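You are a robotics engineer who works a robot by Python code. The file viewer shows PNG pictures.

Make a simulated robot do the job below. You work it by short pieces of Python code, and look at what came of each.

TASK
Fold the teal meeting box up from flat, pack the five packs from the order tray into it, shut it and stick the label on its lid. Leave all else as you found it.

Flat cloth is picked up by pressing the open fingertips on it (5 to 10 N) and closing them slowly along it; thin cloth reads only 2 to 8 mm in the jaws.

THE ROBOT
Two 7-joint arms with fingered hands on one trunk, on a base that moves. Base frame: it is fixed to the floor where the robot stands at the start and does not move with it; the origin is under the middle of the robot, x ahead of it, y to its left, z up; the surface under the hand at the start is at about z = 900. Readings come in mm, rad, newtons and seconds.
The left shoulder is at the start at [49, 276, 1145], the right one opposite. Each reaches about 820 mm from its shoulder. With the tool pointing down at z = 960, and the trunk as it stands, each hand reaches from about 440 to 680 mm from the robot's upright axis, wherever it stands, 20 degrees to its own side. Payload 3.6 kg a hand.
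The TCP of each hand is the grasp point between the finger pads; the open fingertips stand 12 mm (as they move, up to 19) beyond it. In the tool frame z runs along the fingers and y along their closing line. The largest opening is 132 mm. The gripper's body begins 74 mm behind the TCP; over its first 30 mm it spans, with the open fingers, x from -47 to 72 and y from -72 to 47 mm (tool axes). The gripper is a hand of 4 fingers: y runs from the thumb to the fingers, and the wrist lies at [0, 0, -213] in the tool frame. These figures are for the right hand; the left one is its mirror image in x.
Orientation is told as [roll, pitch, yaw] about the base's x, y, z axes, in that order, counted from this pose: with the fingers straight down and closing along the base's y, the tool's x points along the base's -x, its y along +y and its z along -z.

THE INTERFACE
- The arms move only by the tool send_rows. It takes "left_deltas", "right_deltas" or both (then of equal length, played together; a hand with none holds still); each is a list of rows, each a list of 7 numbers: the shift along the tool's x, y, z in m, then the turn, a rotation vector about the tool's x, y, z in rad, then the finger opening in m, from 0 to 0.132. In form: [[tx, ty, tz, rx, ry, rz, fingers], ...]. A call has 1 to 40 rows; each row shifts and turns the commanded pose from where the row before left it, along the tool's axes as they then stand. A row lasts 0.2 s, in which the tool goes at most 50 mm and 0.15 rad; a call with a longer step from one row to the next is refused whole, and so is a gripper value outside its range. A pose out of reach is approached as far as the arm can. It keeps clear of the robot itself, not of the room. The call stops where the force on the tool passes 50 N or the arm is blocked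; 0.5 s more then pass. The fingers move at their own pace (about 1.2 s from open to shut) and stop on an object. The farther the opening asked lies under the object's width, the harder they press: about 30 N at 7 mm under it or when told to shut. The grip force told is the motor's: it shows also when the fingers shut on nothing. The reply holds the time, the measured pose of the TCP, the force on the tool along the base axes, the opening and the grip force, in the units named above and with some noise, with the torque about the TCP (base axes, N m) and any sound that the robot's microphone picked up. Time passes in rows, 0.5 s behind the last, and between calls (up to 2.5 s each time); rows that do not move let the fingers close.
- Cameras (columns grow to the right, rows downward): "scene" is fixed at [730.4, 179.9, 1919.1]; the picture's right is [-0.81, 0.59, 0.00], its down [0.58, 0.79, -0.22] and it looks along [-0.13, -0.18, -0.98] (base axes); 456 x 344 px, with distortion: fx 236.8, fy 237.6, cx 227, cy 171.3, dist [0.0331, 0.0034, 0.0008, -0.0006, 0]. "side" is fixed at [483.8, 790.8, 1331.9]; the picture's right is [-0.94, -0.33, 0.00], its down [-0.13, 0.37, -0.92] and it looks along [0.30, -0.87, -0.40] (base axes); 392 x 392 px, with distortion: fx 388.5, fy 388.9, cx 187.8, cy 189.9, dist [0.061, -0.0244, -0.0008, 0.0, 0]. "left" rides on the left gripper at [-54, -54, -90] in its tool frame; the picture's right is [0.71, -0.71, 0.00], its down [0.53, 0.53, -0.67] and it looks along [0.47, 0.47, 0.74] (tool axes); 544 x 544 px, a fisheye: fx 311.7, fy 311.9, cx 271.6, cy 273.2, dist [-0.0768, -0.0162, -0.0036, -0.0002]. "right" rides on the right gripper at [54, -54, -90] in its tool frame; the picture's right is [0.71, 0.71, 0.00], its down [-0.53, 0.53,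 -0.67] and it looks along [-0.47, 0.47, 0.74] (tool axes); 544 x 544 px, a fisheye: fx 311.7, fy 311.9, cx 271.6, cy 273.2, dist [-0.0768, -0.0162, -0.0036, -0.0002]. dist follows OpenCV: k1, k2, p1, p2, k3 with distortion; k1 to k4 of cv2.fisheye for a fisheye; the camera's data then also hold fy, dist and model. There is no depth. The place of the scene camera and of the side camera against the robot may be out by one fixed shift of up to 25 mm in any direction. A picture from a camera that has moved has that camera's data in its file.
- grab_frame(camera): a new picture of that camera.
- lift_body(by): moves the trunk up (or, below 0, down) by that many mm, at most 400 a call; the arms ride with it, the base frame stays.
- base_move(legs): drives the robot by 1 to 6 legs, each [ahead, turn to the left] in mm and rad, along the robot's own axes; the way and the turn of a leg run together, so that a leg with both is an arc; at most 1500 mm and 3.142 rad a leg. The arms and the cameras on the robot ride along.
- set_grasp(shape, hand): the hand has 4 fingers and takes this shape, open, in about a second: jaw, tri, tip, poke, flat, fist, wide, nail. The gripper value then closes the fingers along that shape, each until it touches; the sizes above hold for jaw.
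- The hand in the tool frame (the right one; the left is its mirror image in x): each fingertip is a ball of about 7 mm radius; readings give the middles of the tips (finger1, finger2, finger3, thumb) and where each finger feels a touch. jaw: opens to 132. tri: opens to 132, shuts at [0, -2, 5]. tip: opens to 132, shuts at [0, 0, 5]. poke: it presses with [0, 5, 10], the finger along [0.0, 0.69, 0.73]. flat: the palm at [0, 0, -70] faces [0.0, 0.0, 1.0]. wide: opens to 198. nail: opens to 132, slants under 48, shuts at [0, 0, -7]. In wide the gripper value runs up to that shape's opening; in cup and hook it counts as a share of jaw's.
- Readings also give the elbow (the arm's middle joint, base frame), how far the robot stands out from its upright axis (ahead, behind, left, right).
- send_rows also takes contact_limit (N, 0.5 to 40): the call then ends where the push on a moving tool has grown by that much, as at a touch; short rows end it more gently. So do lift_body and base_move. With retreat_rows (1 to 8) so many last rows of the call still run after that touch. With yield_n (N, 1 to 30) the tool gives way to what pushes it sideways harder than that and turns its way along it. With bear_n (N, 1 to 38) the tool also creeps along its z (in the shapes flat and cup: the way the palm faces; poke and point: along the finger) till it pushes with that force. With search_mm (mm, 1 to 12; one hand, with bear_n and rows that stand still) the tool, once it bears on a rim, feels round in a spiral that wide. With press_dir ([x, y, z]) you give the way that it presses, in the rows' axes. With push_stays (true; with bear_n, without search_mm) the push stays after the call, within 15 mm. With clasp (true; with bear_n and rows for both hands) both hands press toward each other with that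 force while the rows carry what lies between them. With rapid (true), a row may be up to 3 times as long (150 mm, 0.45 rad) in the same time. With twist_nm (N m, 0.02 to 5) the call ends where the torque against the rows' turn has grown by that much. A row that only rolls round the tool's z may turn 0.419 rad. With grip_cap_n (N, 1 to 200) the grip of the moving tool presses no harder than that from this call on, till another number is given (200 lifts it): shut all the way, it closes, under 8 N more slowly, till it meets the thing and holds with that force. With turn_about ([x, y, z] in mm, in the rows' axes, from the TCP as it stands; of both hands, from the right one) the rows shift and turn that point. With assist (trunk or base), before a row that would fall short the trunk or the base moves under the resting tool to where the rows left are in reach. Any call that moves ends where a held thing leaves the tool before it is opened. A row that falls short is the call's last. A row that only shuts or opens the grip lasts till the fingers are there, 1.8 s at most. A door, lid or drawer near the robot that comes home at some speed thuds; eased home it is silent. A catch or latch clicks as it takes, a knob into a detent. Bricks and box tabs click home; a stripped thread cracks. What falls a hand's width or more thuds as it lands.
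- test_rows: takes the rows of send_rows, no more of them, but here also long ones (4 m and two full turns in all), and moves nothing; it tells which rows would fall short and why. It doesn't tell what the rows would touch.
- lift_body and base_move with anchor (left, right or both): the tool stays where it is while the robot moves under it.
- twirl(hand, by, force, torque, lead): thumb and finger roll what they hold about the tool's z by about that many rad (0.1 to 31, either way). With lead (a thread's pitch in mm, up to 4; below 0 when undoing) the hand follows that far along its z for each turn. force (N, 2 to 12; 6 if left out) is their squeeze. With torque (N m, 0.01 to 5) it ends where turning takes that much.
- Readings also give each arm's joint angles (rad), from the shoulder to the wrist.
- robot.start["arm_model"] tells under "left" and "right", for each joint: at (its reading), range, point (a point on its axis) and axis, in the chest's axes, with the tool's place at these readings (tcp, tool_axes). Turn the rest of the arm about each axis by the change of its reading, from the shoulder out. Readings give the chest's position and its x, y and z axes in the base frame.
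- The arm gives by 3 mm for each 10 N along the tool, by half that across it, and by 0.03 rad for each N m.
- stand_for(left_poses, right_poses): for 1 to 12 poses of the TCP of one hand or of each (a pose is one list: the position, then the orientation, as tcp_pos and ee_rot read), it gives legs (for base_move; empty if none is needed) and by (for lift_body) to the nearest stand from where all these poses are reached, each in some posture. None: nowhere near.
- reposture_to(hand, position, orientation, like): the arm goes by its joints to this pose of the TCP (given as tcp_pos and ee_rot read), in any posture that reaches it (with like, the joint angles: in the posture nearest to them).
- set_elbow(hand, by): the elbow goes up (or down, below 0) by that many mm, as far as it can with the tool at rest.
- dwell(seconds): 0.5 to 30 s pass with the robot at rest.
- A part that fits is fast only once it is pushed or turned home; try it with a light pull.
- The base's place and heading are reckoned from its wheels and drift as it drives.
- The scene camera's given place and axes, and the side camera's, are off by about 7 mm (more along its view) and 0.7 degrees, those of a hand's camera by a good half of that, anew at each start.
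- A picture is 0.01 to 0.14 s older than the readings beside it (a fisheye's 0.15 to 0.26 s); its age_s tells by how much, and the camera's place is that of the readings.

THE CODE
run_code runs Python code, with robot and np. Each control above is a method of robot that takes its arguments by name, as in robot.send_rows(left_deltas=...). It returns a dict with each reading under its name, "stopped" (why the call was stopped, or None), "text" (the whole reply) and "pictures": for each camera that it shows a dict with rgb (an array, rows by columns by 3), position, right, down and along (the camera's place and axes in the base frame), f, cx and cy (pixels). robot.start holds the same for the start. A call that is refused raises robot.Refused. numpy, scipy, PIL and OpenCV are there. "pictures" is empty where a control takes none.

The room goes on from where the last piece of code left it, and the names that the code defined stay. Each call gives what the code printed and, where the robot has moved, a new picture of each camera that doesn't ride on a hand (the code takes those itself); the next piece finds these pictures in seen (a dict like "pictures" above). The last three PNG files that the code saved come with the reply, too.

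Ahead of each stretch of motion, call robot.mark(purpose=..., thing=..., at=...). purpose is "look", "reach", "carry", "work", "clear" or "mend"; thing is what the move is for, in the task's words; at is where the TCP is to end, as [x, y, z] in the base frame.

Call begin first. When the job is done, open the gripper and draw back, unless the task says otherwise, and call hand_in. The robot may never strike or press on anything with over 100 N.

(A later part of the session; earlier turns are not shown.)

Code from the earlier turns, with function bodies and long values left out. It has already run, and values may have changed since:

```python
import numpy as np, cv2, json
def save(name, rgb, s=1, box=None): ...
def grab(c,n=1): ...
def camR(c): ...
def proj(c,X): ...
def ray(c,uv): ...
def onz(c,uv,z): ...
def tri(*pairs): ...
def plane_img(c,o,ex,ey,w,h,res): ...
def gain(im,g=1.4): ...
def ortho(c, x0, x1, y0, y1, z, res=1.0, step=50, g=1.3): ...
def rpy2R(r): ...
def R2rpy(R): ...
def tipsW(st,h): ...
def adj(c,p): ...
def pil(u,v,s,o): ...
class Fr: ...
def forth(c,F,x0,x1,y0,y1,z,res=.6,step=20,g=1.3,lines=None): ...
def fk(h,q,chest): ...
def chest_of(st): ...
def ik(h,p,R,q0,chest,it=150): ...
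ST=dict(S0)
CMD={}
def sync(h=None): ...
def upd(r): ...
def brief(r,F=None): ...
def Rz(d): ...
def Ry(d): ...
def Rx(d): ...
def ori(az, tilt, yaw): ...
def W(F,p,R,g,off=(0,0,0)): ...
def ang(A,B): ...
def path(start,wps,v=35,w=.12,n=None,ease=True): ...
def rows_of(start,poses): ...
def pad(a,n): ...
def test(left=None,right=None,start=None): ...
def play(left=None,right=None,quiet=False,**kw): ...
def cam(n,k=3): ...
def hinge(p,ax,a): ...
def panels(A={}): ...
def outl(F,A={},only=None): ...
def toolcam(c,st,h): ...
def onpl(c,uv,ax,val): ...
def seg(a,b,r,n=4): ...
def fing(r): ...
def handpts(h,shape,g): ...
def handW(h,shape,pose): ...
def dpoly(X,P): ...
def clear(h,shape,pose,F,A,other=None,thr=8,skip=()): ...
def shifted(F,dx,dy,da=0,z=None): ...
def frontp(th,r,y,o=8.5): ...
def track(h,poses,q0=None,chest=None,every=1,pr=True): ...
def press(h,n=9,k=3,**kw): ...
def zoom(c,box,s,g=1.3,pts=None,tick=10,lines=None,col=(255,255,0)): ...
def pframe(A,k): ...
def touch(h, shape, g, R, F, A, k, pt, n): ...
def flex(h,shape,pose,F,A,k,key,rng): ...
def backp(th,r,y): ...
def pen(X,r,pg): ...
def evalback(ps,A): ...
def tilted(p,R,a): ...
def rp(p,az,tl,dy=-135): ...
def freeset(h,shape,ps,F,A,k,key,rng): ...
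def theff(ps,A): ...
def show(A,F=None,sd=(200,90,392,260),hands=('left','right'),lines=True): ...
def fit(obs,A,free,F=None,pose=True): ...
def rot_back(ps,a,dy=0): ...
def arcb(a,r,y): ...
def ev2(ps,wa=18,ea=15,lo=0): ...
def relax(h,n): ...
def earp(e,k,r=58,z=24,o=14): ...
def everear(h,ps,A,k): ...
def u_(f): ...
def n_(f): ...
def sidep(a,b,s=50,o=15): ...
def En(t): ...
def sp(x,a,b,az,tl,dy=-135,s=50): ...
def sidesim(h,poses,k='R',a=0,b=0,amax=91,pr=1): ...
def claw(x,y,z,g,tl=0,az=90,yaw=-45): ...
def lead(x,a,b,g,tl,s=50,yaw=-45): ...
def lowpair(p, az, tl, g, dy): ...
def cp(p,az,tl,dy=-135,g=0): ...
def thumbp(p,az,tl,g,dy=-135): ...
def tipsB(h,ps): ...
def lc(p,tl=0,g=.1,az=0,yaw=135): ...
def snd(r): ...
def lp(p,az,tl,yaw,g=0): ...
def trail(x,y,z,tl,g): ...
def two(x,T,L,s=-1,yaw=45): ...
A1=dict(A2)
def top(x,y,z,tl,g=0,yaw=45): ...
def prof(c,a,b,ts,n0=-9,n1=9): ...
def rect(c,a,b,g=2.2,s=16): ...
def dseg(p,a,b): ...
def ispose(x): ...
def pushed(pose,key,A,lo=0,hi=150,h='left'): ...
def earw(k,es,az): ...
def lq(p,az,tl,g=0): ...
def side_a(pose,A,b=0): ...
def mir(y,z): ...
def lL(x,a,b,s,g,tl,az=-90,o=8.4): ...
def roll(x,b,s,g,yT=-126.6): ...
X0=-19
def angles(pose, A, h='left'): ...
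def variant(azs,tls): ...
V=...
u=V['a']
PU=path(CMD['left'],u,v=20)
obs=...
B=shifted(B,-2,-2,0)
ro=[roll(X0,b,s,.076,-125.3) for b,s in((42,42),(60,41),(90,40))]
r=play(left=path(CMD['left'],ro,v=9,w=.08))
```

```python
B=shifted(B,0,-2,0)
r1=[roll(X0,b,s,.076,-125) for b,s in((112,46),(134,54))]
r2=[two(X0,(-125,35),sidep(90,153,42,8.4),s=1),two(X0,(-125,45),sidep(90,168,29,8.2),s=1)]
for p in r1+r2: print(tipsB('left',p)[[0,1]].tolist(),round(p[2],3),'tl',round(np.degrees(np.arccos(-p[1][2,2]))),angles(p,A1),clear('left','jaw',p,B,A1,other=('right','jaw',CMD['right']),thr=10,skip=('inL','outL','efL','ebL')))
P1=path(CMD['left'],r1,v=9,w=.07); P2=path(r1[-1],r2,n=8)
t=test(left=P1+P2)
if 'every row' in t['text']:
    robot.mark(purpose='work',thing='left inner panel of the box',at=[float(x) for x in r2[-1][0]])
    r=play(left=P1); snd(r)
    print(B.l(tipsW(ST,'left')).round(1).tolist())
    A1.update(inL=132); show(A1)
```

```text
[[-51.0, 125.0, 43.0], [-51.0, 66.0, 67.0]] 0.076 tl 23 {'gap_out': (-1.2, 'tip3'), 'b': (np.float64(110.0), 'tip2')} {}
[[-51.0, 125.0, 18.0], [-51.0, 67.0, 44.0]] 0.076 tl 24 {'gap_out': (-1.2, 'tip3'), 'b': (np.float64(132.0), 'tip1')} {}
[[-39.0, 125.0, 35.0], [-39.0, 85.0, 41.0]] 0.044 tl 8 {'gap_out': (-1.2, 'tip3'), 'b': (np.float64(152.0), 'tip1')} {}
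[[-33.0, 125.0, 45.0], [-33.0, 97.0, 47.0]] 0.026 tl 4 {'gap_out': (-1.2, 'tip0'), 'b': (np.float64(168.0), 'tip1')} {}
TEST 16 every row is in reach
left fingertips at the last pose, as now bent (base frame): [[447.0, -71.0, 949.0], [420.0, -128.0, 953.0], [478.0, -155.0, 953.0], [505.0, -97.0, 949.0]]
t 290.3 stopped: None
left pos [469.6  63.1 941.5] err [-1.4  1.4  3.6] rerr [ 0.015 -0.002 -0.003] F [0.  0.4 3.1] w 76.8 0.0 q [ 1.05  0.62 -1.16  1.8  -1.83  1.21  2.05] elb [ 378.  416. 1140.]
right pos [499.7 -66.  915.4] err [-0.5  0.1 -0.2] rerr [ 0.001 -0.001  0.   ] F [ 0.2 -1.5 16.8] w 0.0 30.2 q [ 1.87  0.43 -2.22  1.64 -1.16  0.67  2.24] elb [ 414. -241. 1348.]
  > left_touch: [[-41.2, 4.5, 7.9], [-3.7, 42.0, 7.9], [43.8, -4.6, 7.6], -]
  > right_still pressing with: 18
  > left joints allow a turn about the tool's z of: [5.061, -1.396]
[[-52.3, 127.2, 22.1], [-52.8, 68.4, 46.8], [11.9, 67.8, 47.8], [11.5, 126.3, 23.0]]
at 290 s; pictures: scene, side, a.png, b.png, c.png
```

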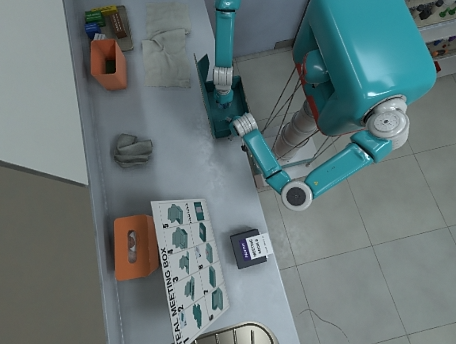

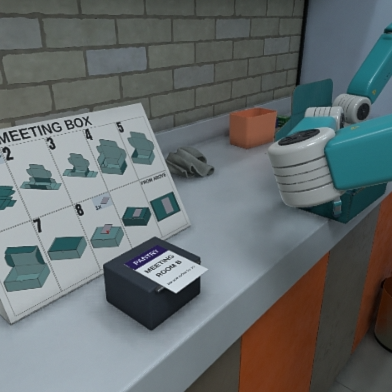

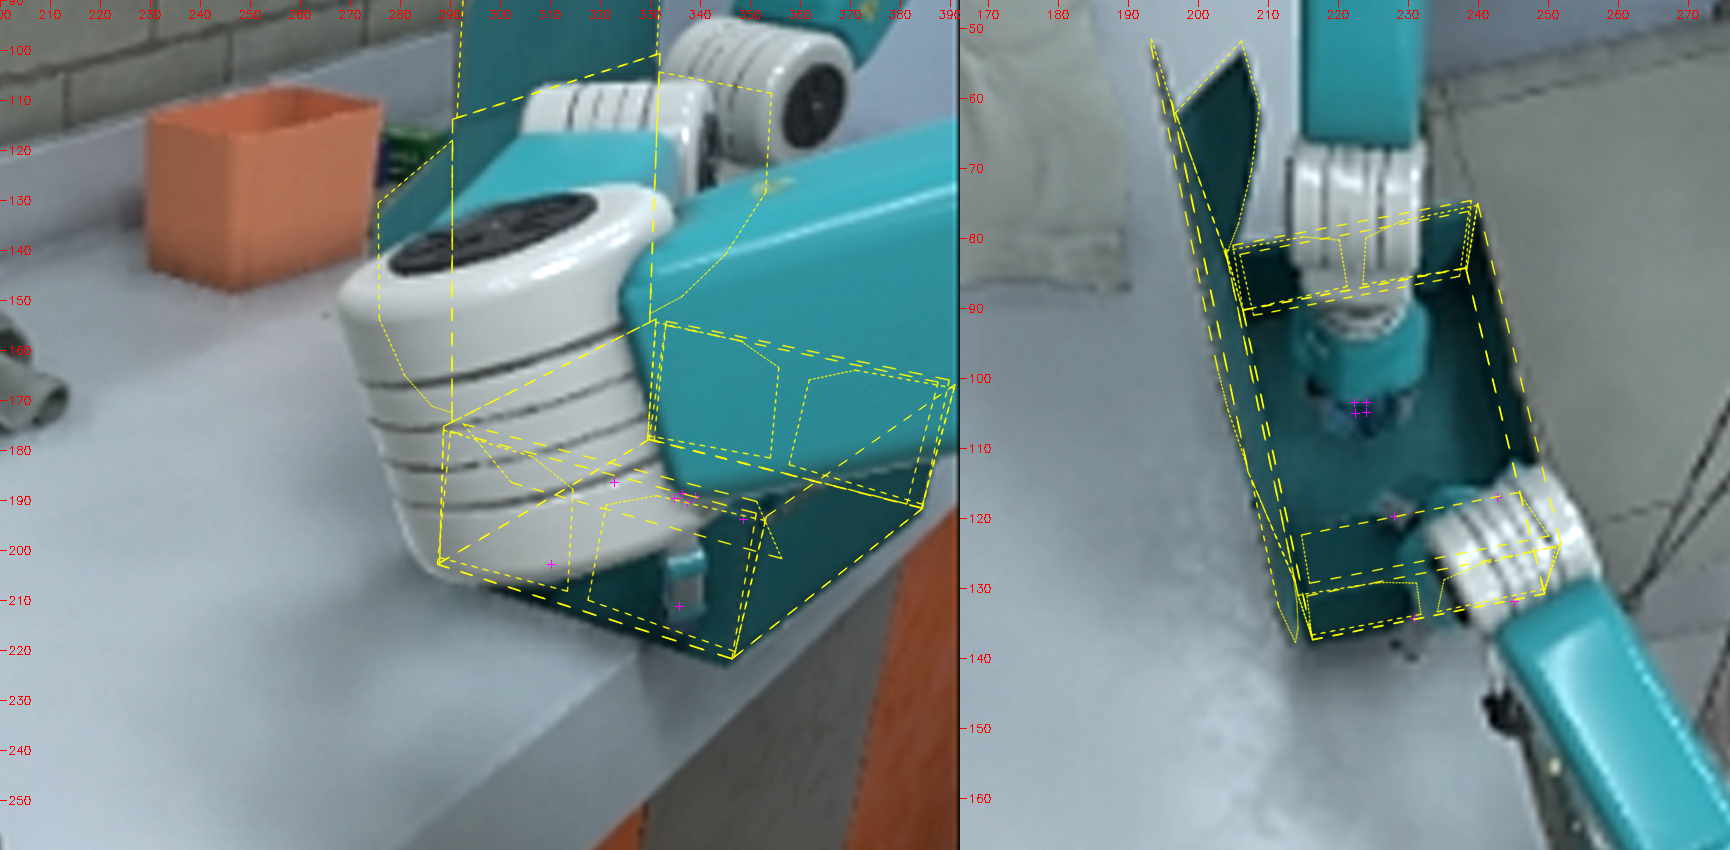

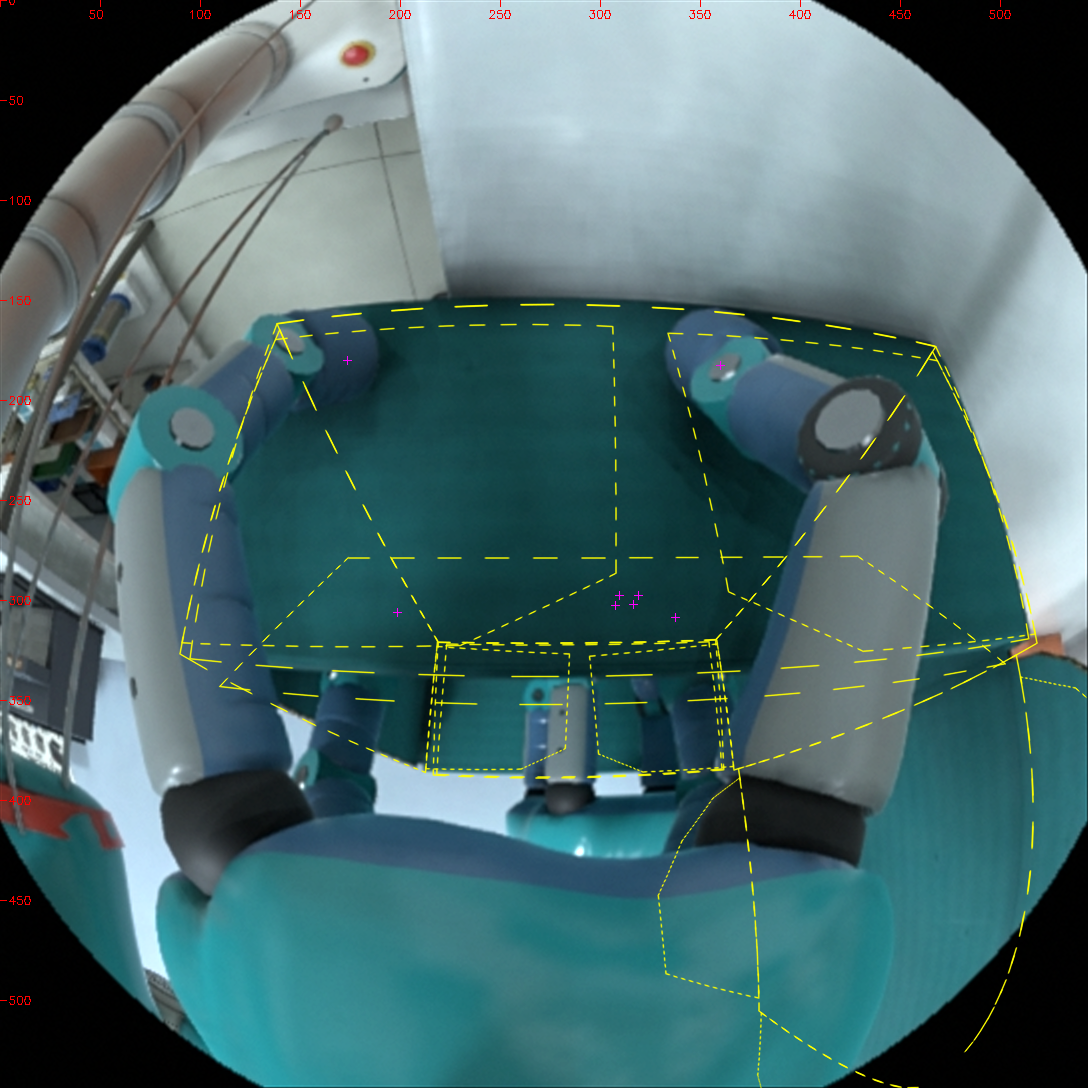

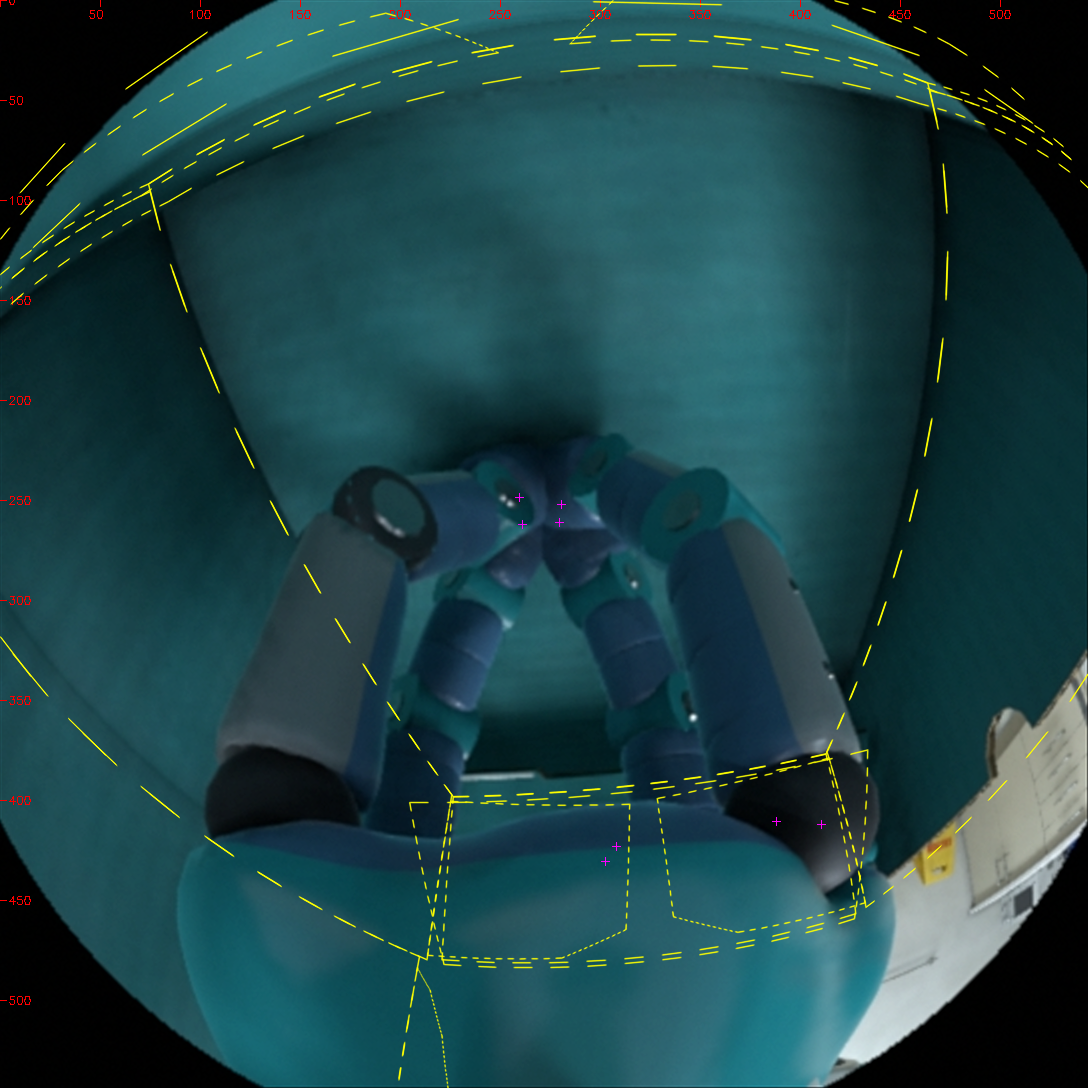

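```python
r=play(left=P2,grip_cap_n=12); snd(r)
print(B.l(tipsW(ST,'left')).round(1).tolist())
B=shifted(B,0,1.5,0)
A1.update(inL=170); show(A1)
```

```text
t 292.2 stopped: None
left pos [471.6  74.7 955.8] err [ 0.1 -0.4  2.8] rerr [ 0.014  0.004 -0.001] F [ 1.  -3.9  0.8] w 54.1 4.9 q [ 1.24  0.5  -1.25  1.72 -1.81  1.5   2.18] elb [ 406.  365. 1181.]
right pos [499.8 -65.9 915.4] err [-0.4  0.2 -0.2] rerr [ 0.001 -0.001  0.   ] F [ 0.1 -1.4 17.5] w 0.0 29.6 q [ 1.87  0.43 -2.22  1.64 -1.16  0.67  2.24] elb [ 414. -241. 1348.]
  > left_touch: [-, [-4.3, 31.7, 12.1], [32.2, -3.9, 11.8], -]
  > right_still pressing with: 18
  > left joints allow a turn about the tool's z of: [5.236, -1.047]
[[-39.9, 131.9, 47.8], [-41.4, 88.3, 50.2], [3.5, 87.1, 51.7], [3.6, 133.9, 47.3]]
at 295 s; pictures: scene, side, a.png, b.png, c.png
```

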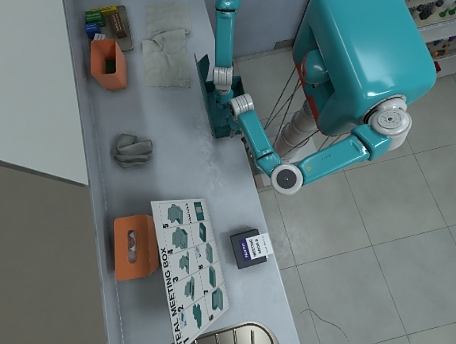

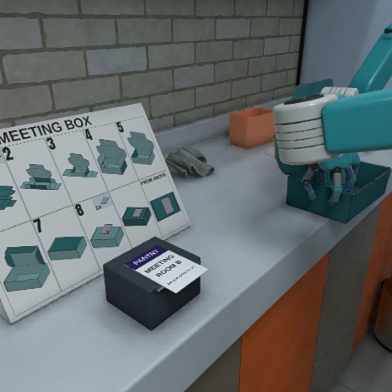

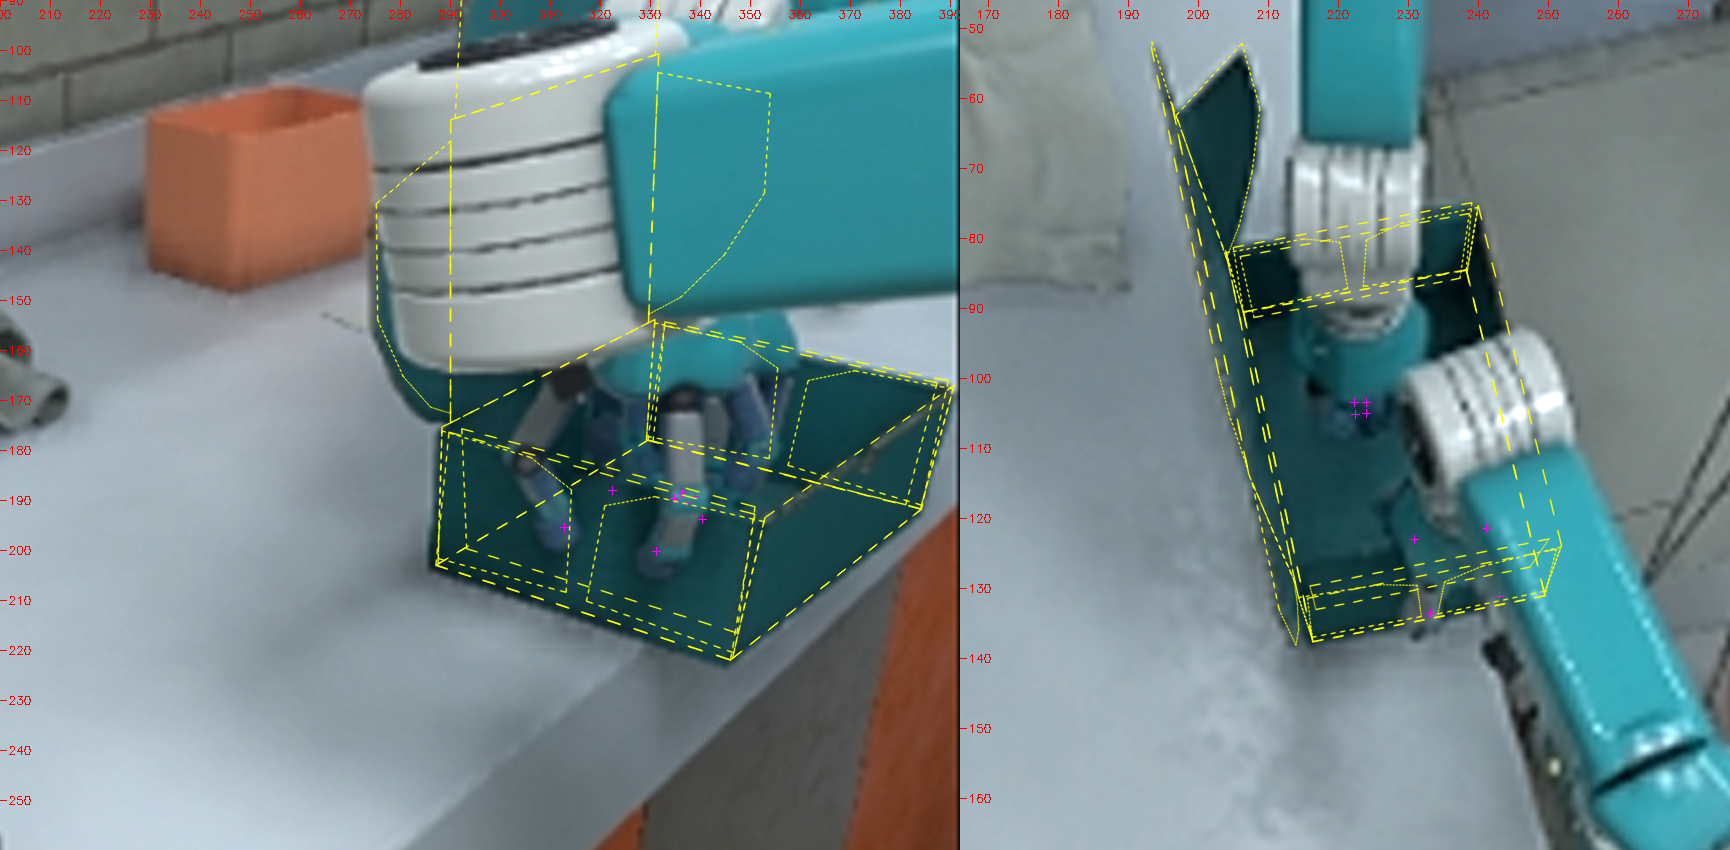

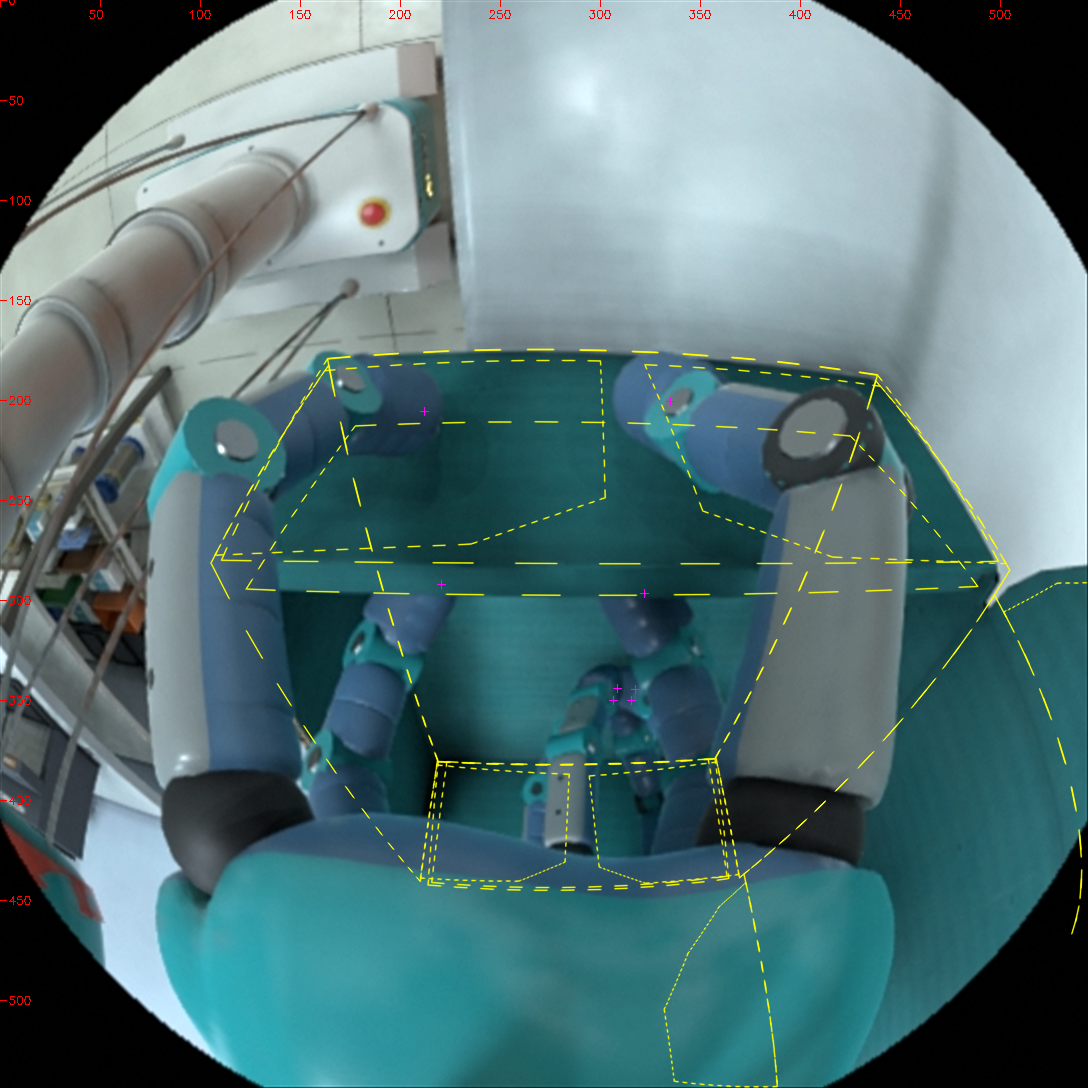

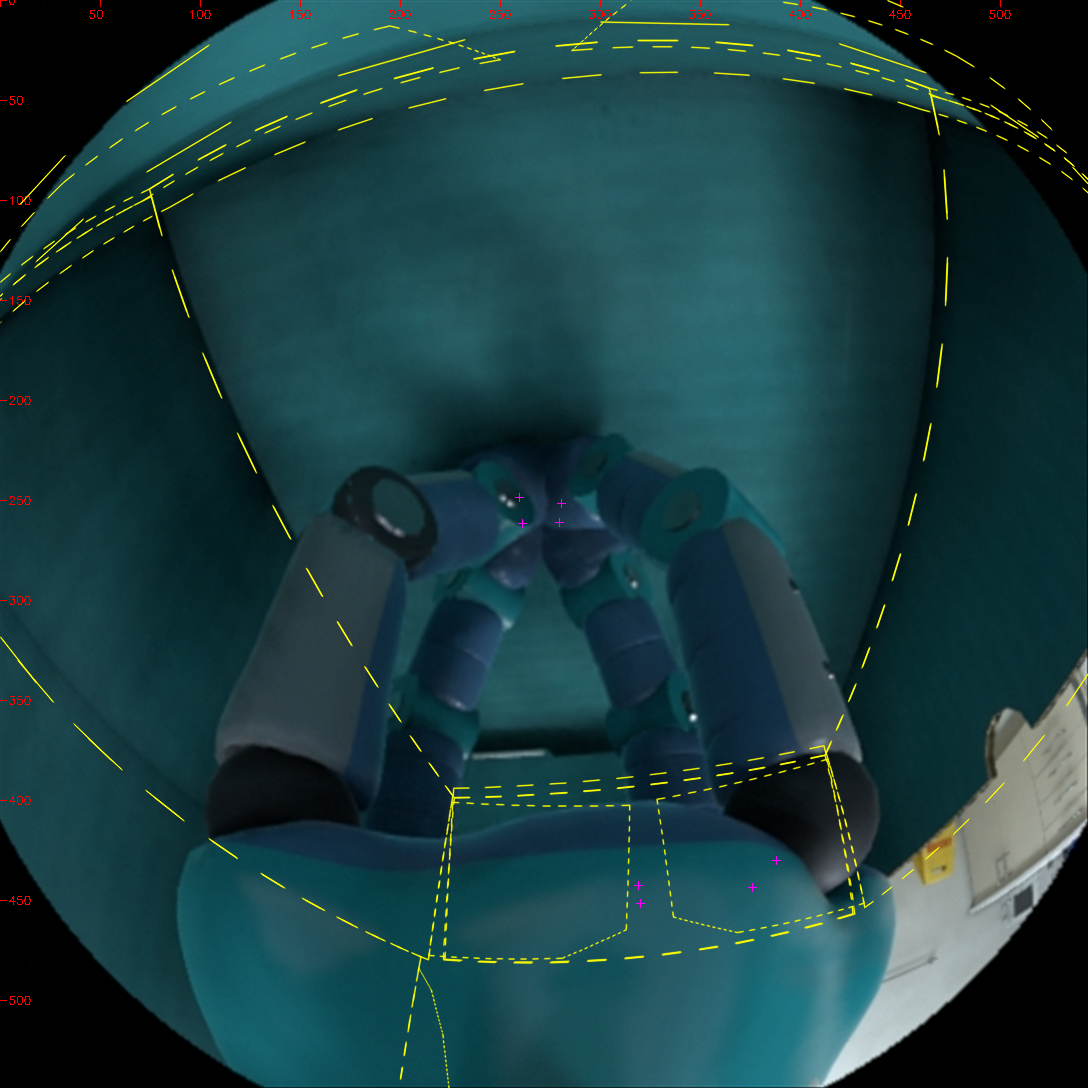

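```python
p,R,g=CMD['left']; t1=(p+B.R@np.array([0,2.5,-3.]),R,0)
r=play(left=[(p,R,0),t1,t1,t1],grip_cap_n=12); snd(r)
print(B.l(tipsW(ST,'left')).round(1).tolist())
A1.update(inL=175); show(A1)
```

```text
t 302.7 stopped: None
left pos [471.3  76.2 952.9] err [-0.2 -1.4  2.9] rerr [ 0.015  0.004 -0.001] F [-0.  -1.5  2.4] w 53.8 4.7 q [ 1.23  0.51 -1.25  1.72 -1.82  1.49  2.18] elb [ 406.  373. 1181.]
right pos [499.7 -66.  915.4] err [-0.5  0.1 -0.2] rerr [ 0.001 -0.001  0.   ] F [-0.4 -0.7 16.8] w 0.0 30.5 q [ 1.87  0.43 -2.22  1.64 -1.16  0.67  2.24] elb [ 414. -241. 1348.]
  > left_mean force: [-0.8, -1.79, 2.16]
  > left_touch: [-, [-3.8, 29.0, 10.6], [30.8, -4.2, 9.8], -]
  > right_mean force: [-0.32, -1.21, 17.4]
  > right_still pressing with: 18
  > left joints allow a turn about the tool's z of: [5.236, -1.047]
[[-40.3, 131.9, 45.0], [-41.3, 89.4, 48.6], [3.5, 87.3, 48.6], [3.3, 133.9, 44.4]]
at 306 s; pictures: scene, side, a.png, b.png, c.png
```

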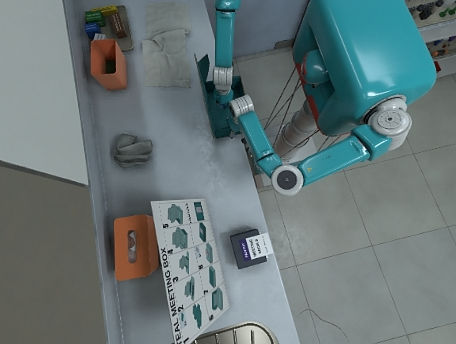

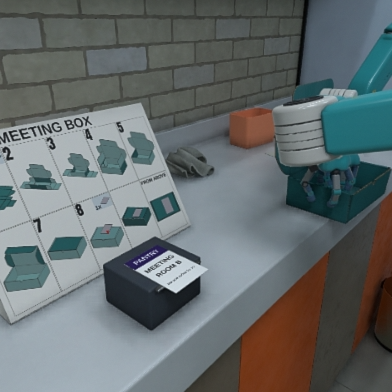

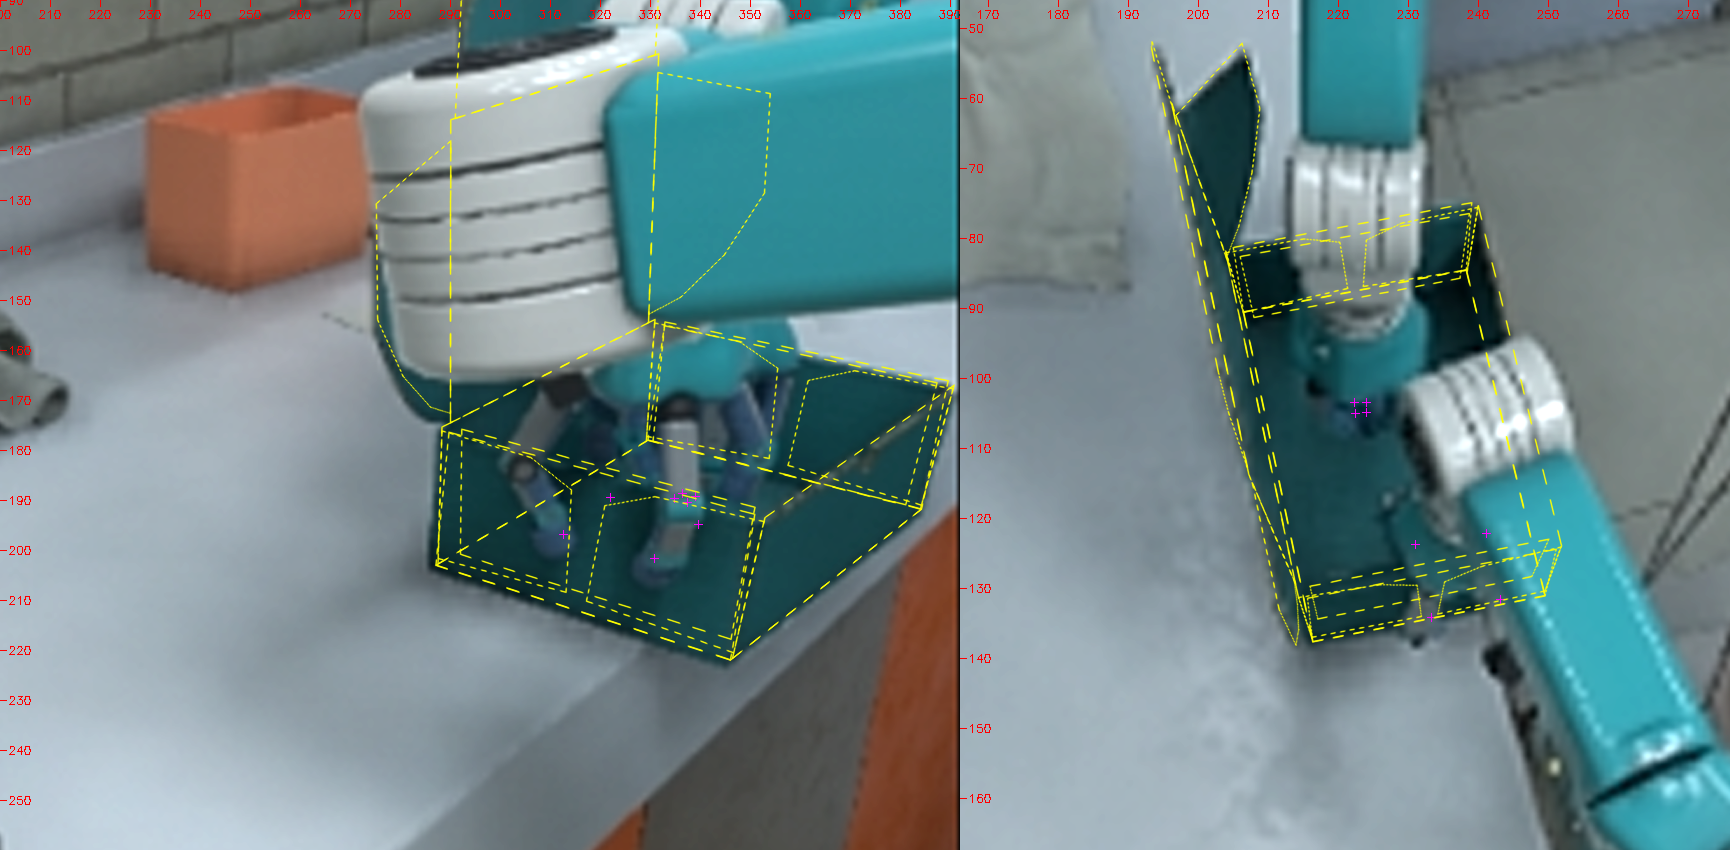

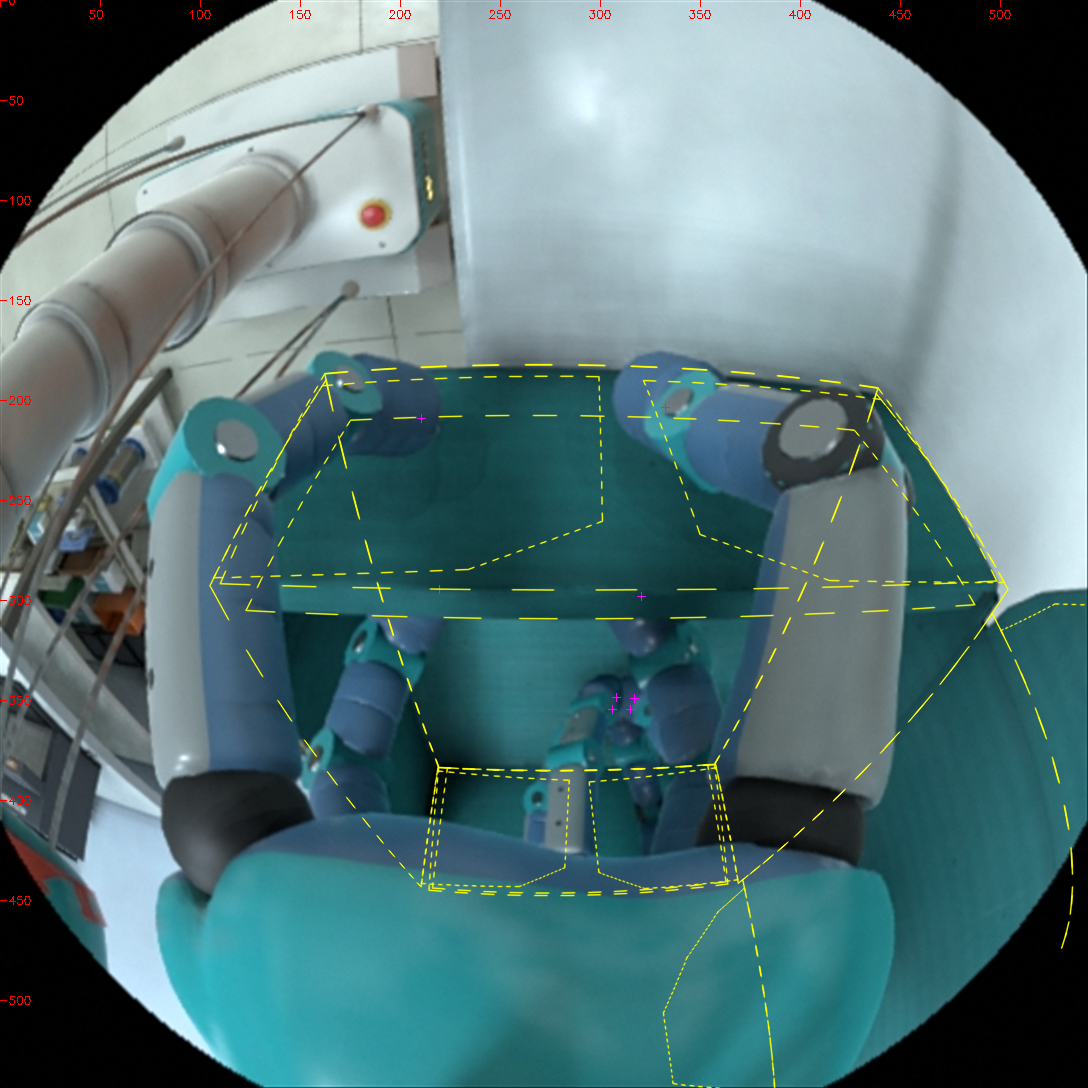

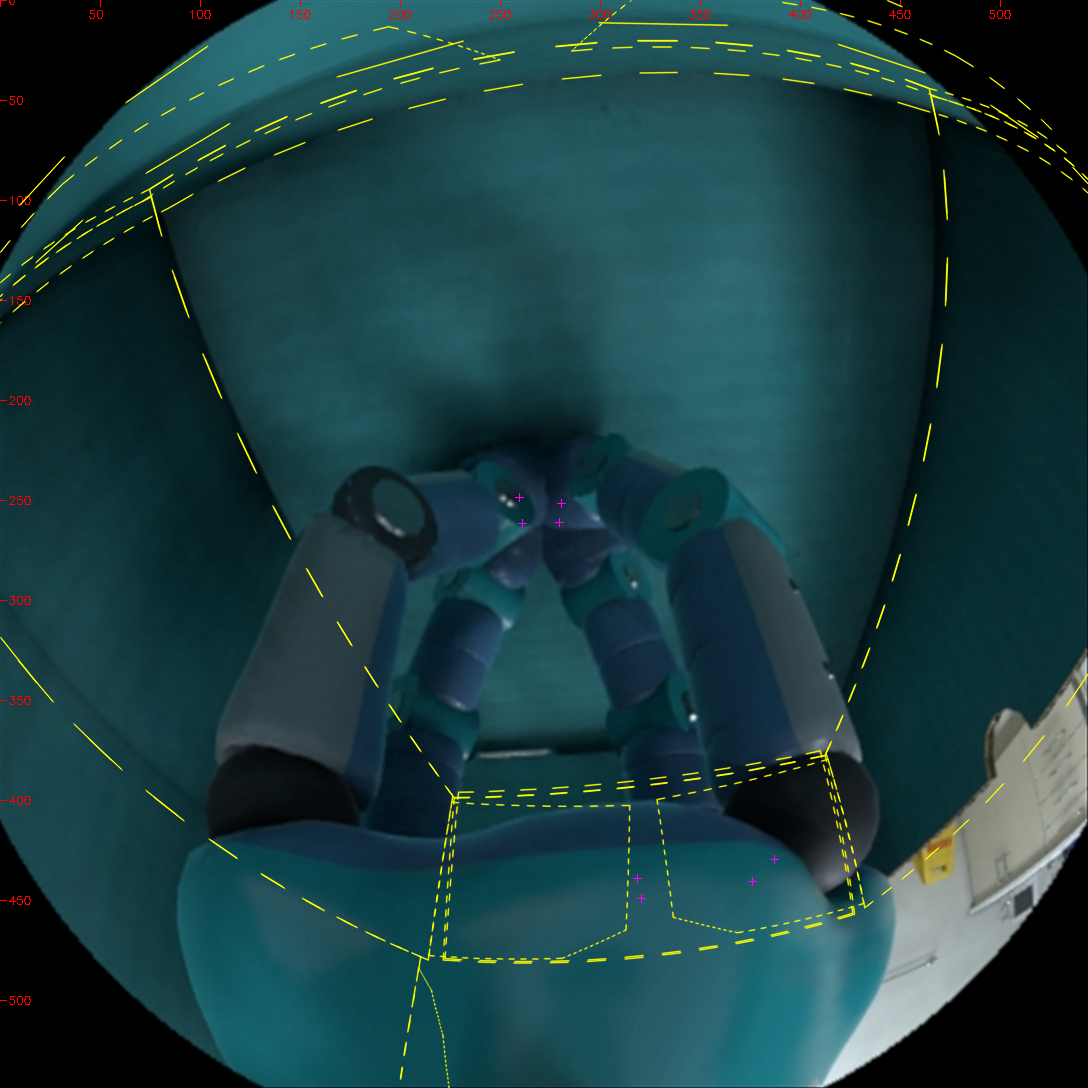

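```python
p,R,g=CMD['left']
o1=(p+B.R@np.array([0,-4,-2.]),R,.060)
R2=B.R@ori(-90,2,135); c1=(B.w([-19,111,41]),R2,.036); c2=(B.w([-19,113.5,37]),R2,.012)
robot.mark(purpose='work',thing='left inner panel of the box',at=[float(x) for x in c2[0]])
r=play(left=path(CMD['left'],[o1],n=2)+path(o1,[c1,c2],n=6),grip_cap_n=16); snd(r)
print(B.l(tipsW(ST,'left')).round(1).tolist())
show(A1)
```

```text
t 308.2 stopped: None
left pos [469.9  75.3 942.3] err [-1.6 -3.5  3.3] rerr [ 0.006  0.008 -0.003] F [ 0.  -6.1  2.6] w 37.5 14.1 q [ 1.24  0.48 -1.28  1.7  -1.83  1.5   2.18] elb [ 403.  360. 1177.]
right pos [499.7 -65.9 915.4] err [-0.4  0.3 -0.2] rerr [0.002 0.    0.   ] F [ 0.4 -0.6 17.3] w 0.0 29.9 q [ 1.87  0.43 -2.22  1.64 -1.16  0.67  2.24] elb [ 414. -241. 1348.]
  > left_touch: [[-15.2, 3.6, 2.9], [-3.5, 23.9, 10.3], [23.9, -4.4, 10.2], [2.3, -15.4, 1.8]]
  > right_still pressing with: 18
  > left joints allow a turn about the tool's z of: [5.236, -1.047]
[[-34.3, 123.1, 38.1], [-38.7, 92.4, 36.8], [-2.4, 90.5, 36.8], [-6.9, 122.5, 37.6]]
at 308 s; pictures: scene, side, a.png, b.png, c.png
```

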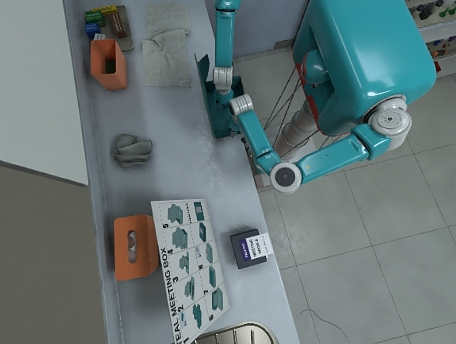

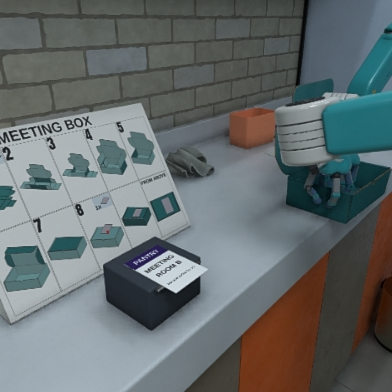

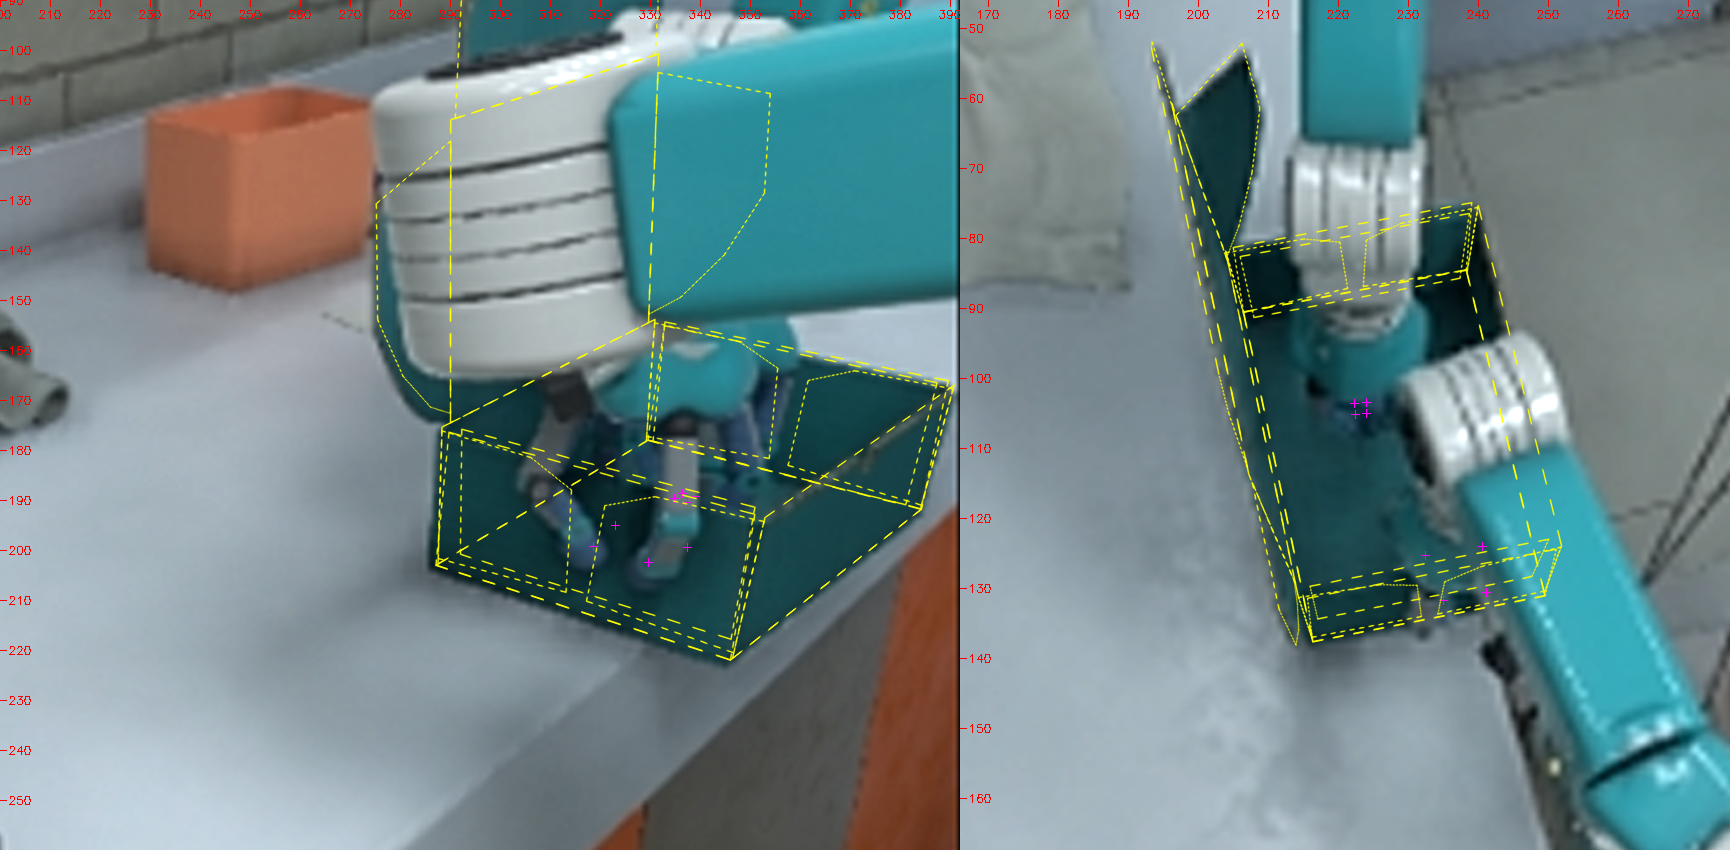

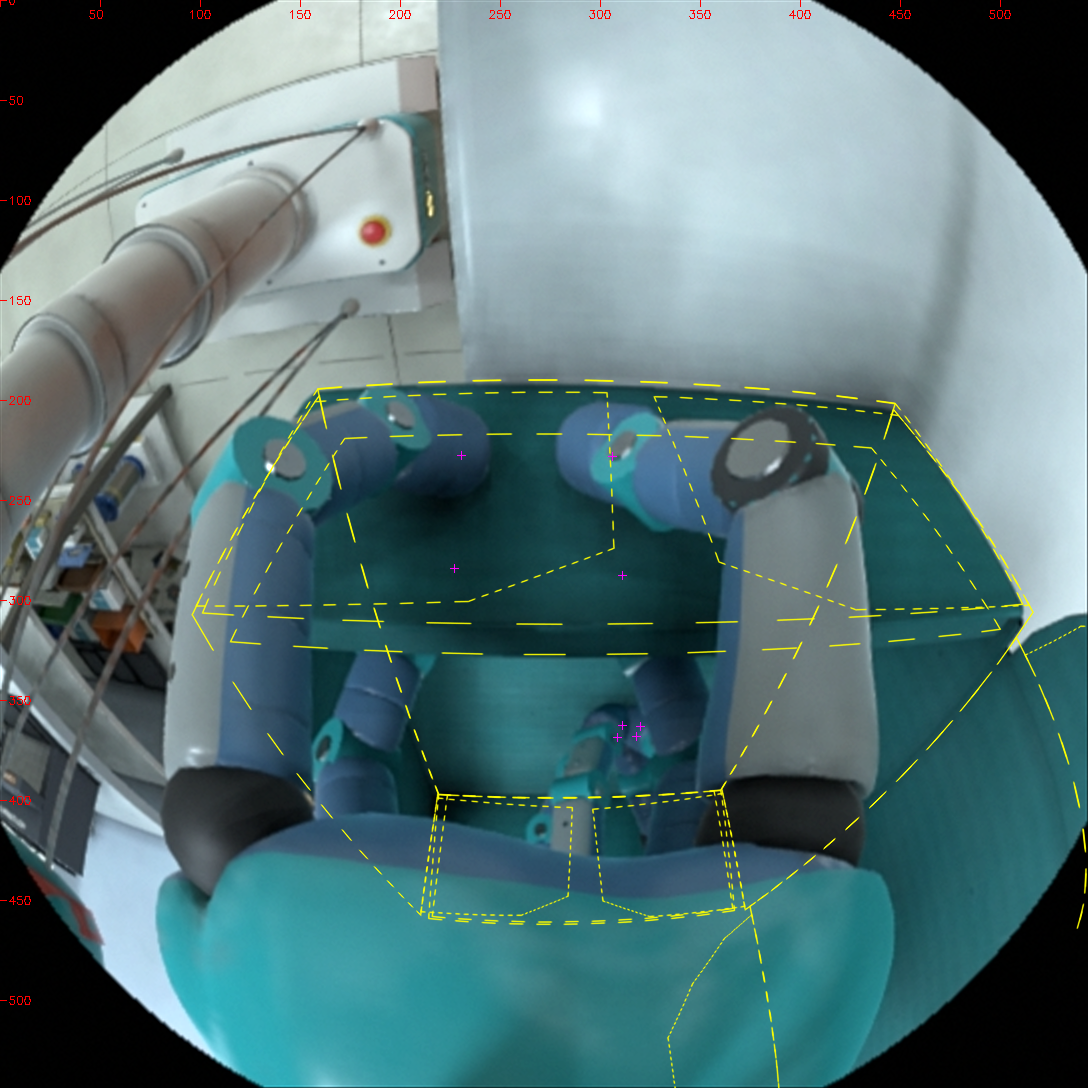

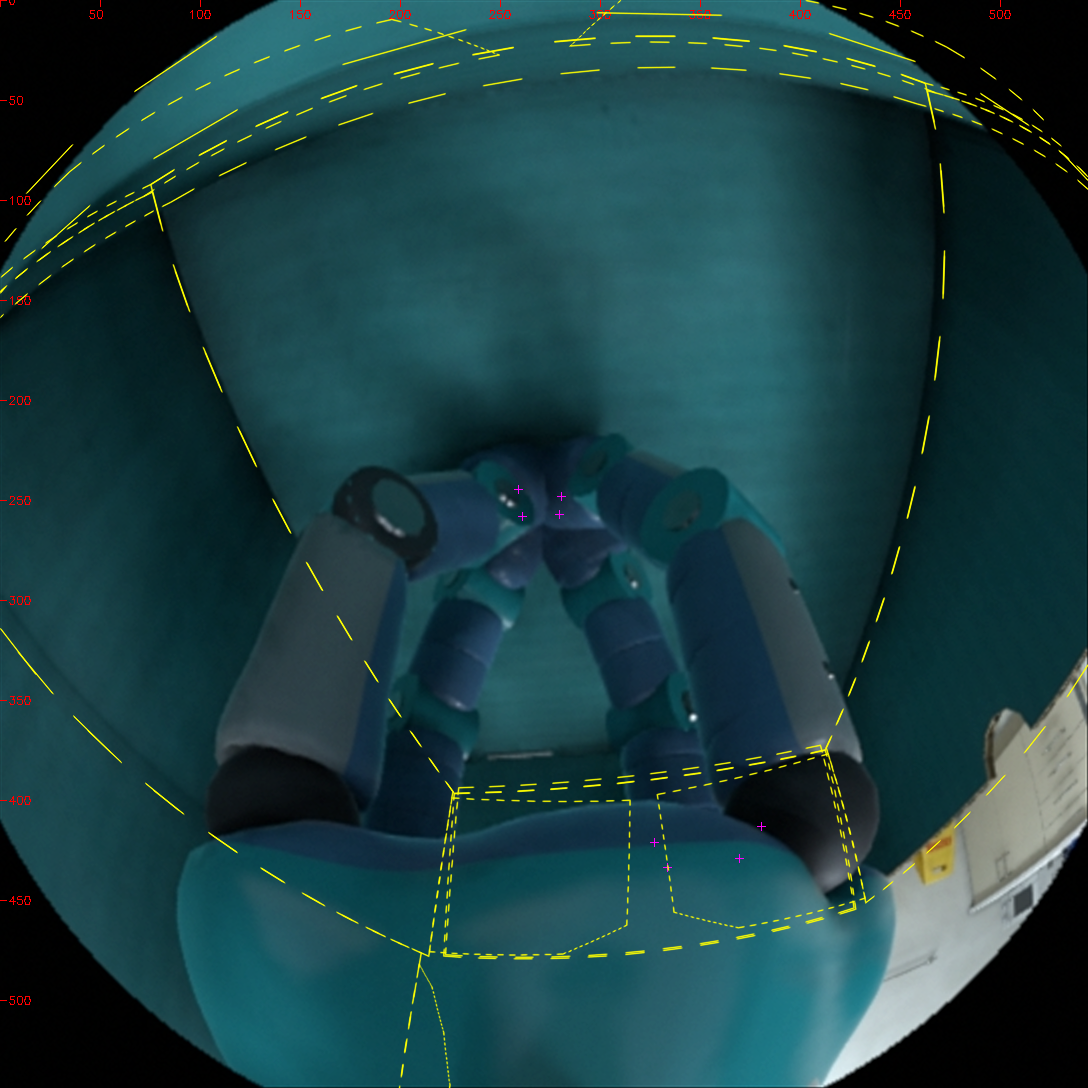

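```python
p,R,g=CMD['left']; c3=(p+B.R@np.array([0,-1,-3.]),R,0)
r=play(left=path(CMD['left'],[c3],n=3),grip_cap_n=200); snd(r)
print(B.l(tipsW(ST,'left')).round(1).tolist())
c=cam('right',8); save('a.png',zoom(c,(200,330,340,420),9,g=3,tick=10,lines=[B.w(np.array([[-76,111,1],[76,111,1]]))]))
c=cam('left',3); save('b.png',zoom(c,(0,100,544,450),2.4,g=1.6,lines=outl(B,A1),tick=50))
```

```text
t 309.3 stopped: None
left pos [469.9  75.2 942.1] err [-1.7 -2.5  6.1] rerr [ 0.005  0.005 -0.003] F [ 0.  -1.8  8.6] w 37.0 22.3 q [ 1.23  0.48 -1.28  1.7  -1.83  1.5   2.18] elb [ 403.  360. 1177.]
right pos [499.7 -65.9 915.4] err [-0.4  0.3 -0.2] rerr [ 0.    -0.002 -0.002] F [-2.7 -0.8 19. ] w 0.0 30.0 q [ 1.86  0.43 -2.21  1.64 -1.16  0.67  2.24] elb [ 414. -242. 1345.]
  > left_touch: [[-15.6, 4.4, 6.2], [-3.9, 22.9, 11.2], [23.8, -4.6, 9.6], [2.6, -14.6, 1.6]]
  > right_still pressing with: 18
  > left joints allow a turn about the tool's z of: [5.236, -1.047]
[[-34.4, 123.0, 37.9], [-38.8, 92.4, 36.5], [-3.6, 92.2, 36.1], [-9.3, 121.6, 36.8]]
at 310 s; pictures: scene, side, a.png, b.png
```

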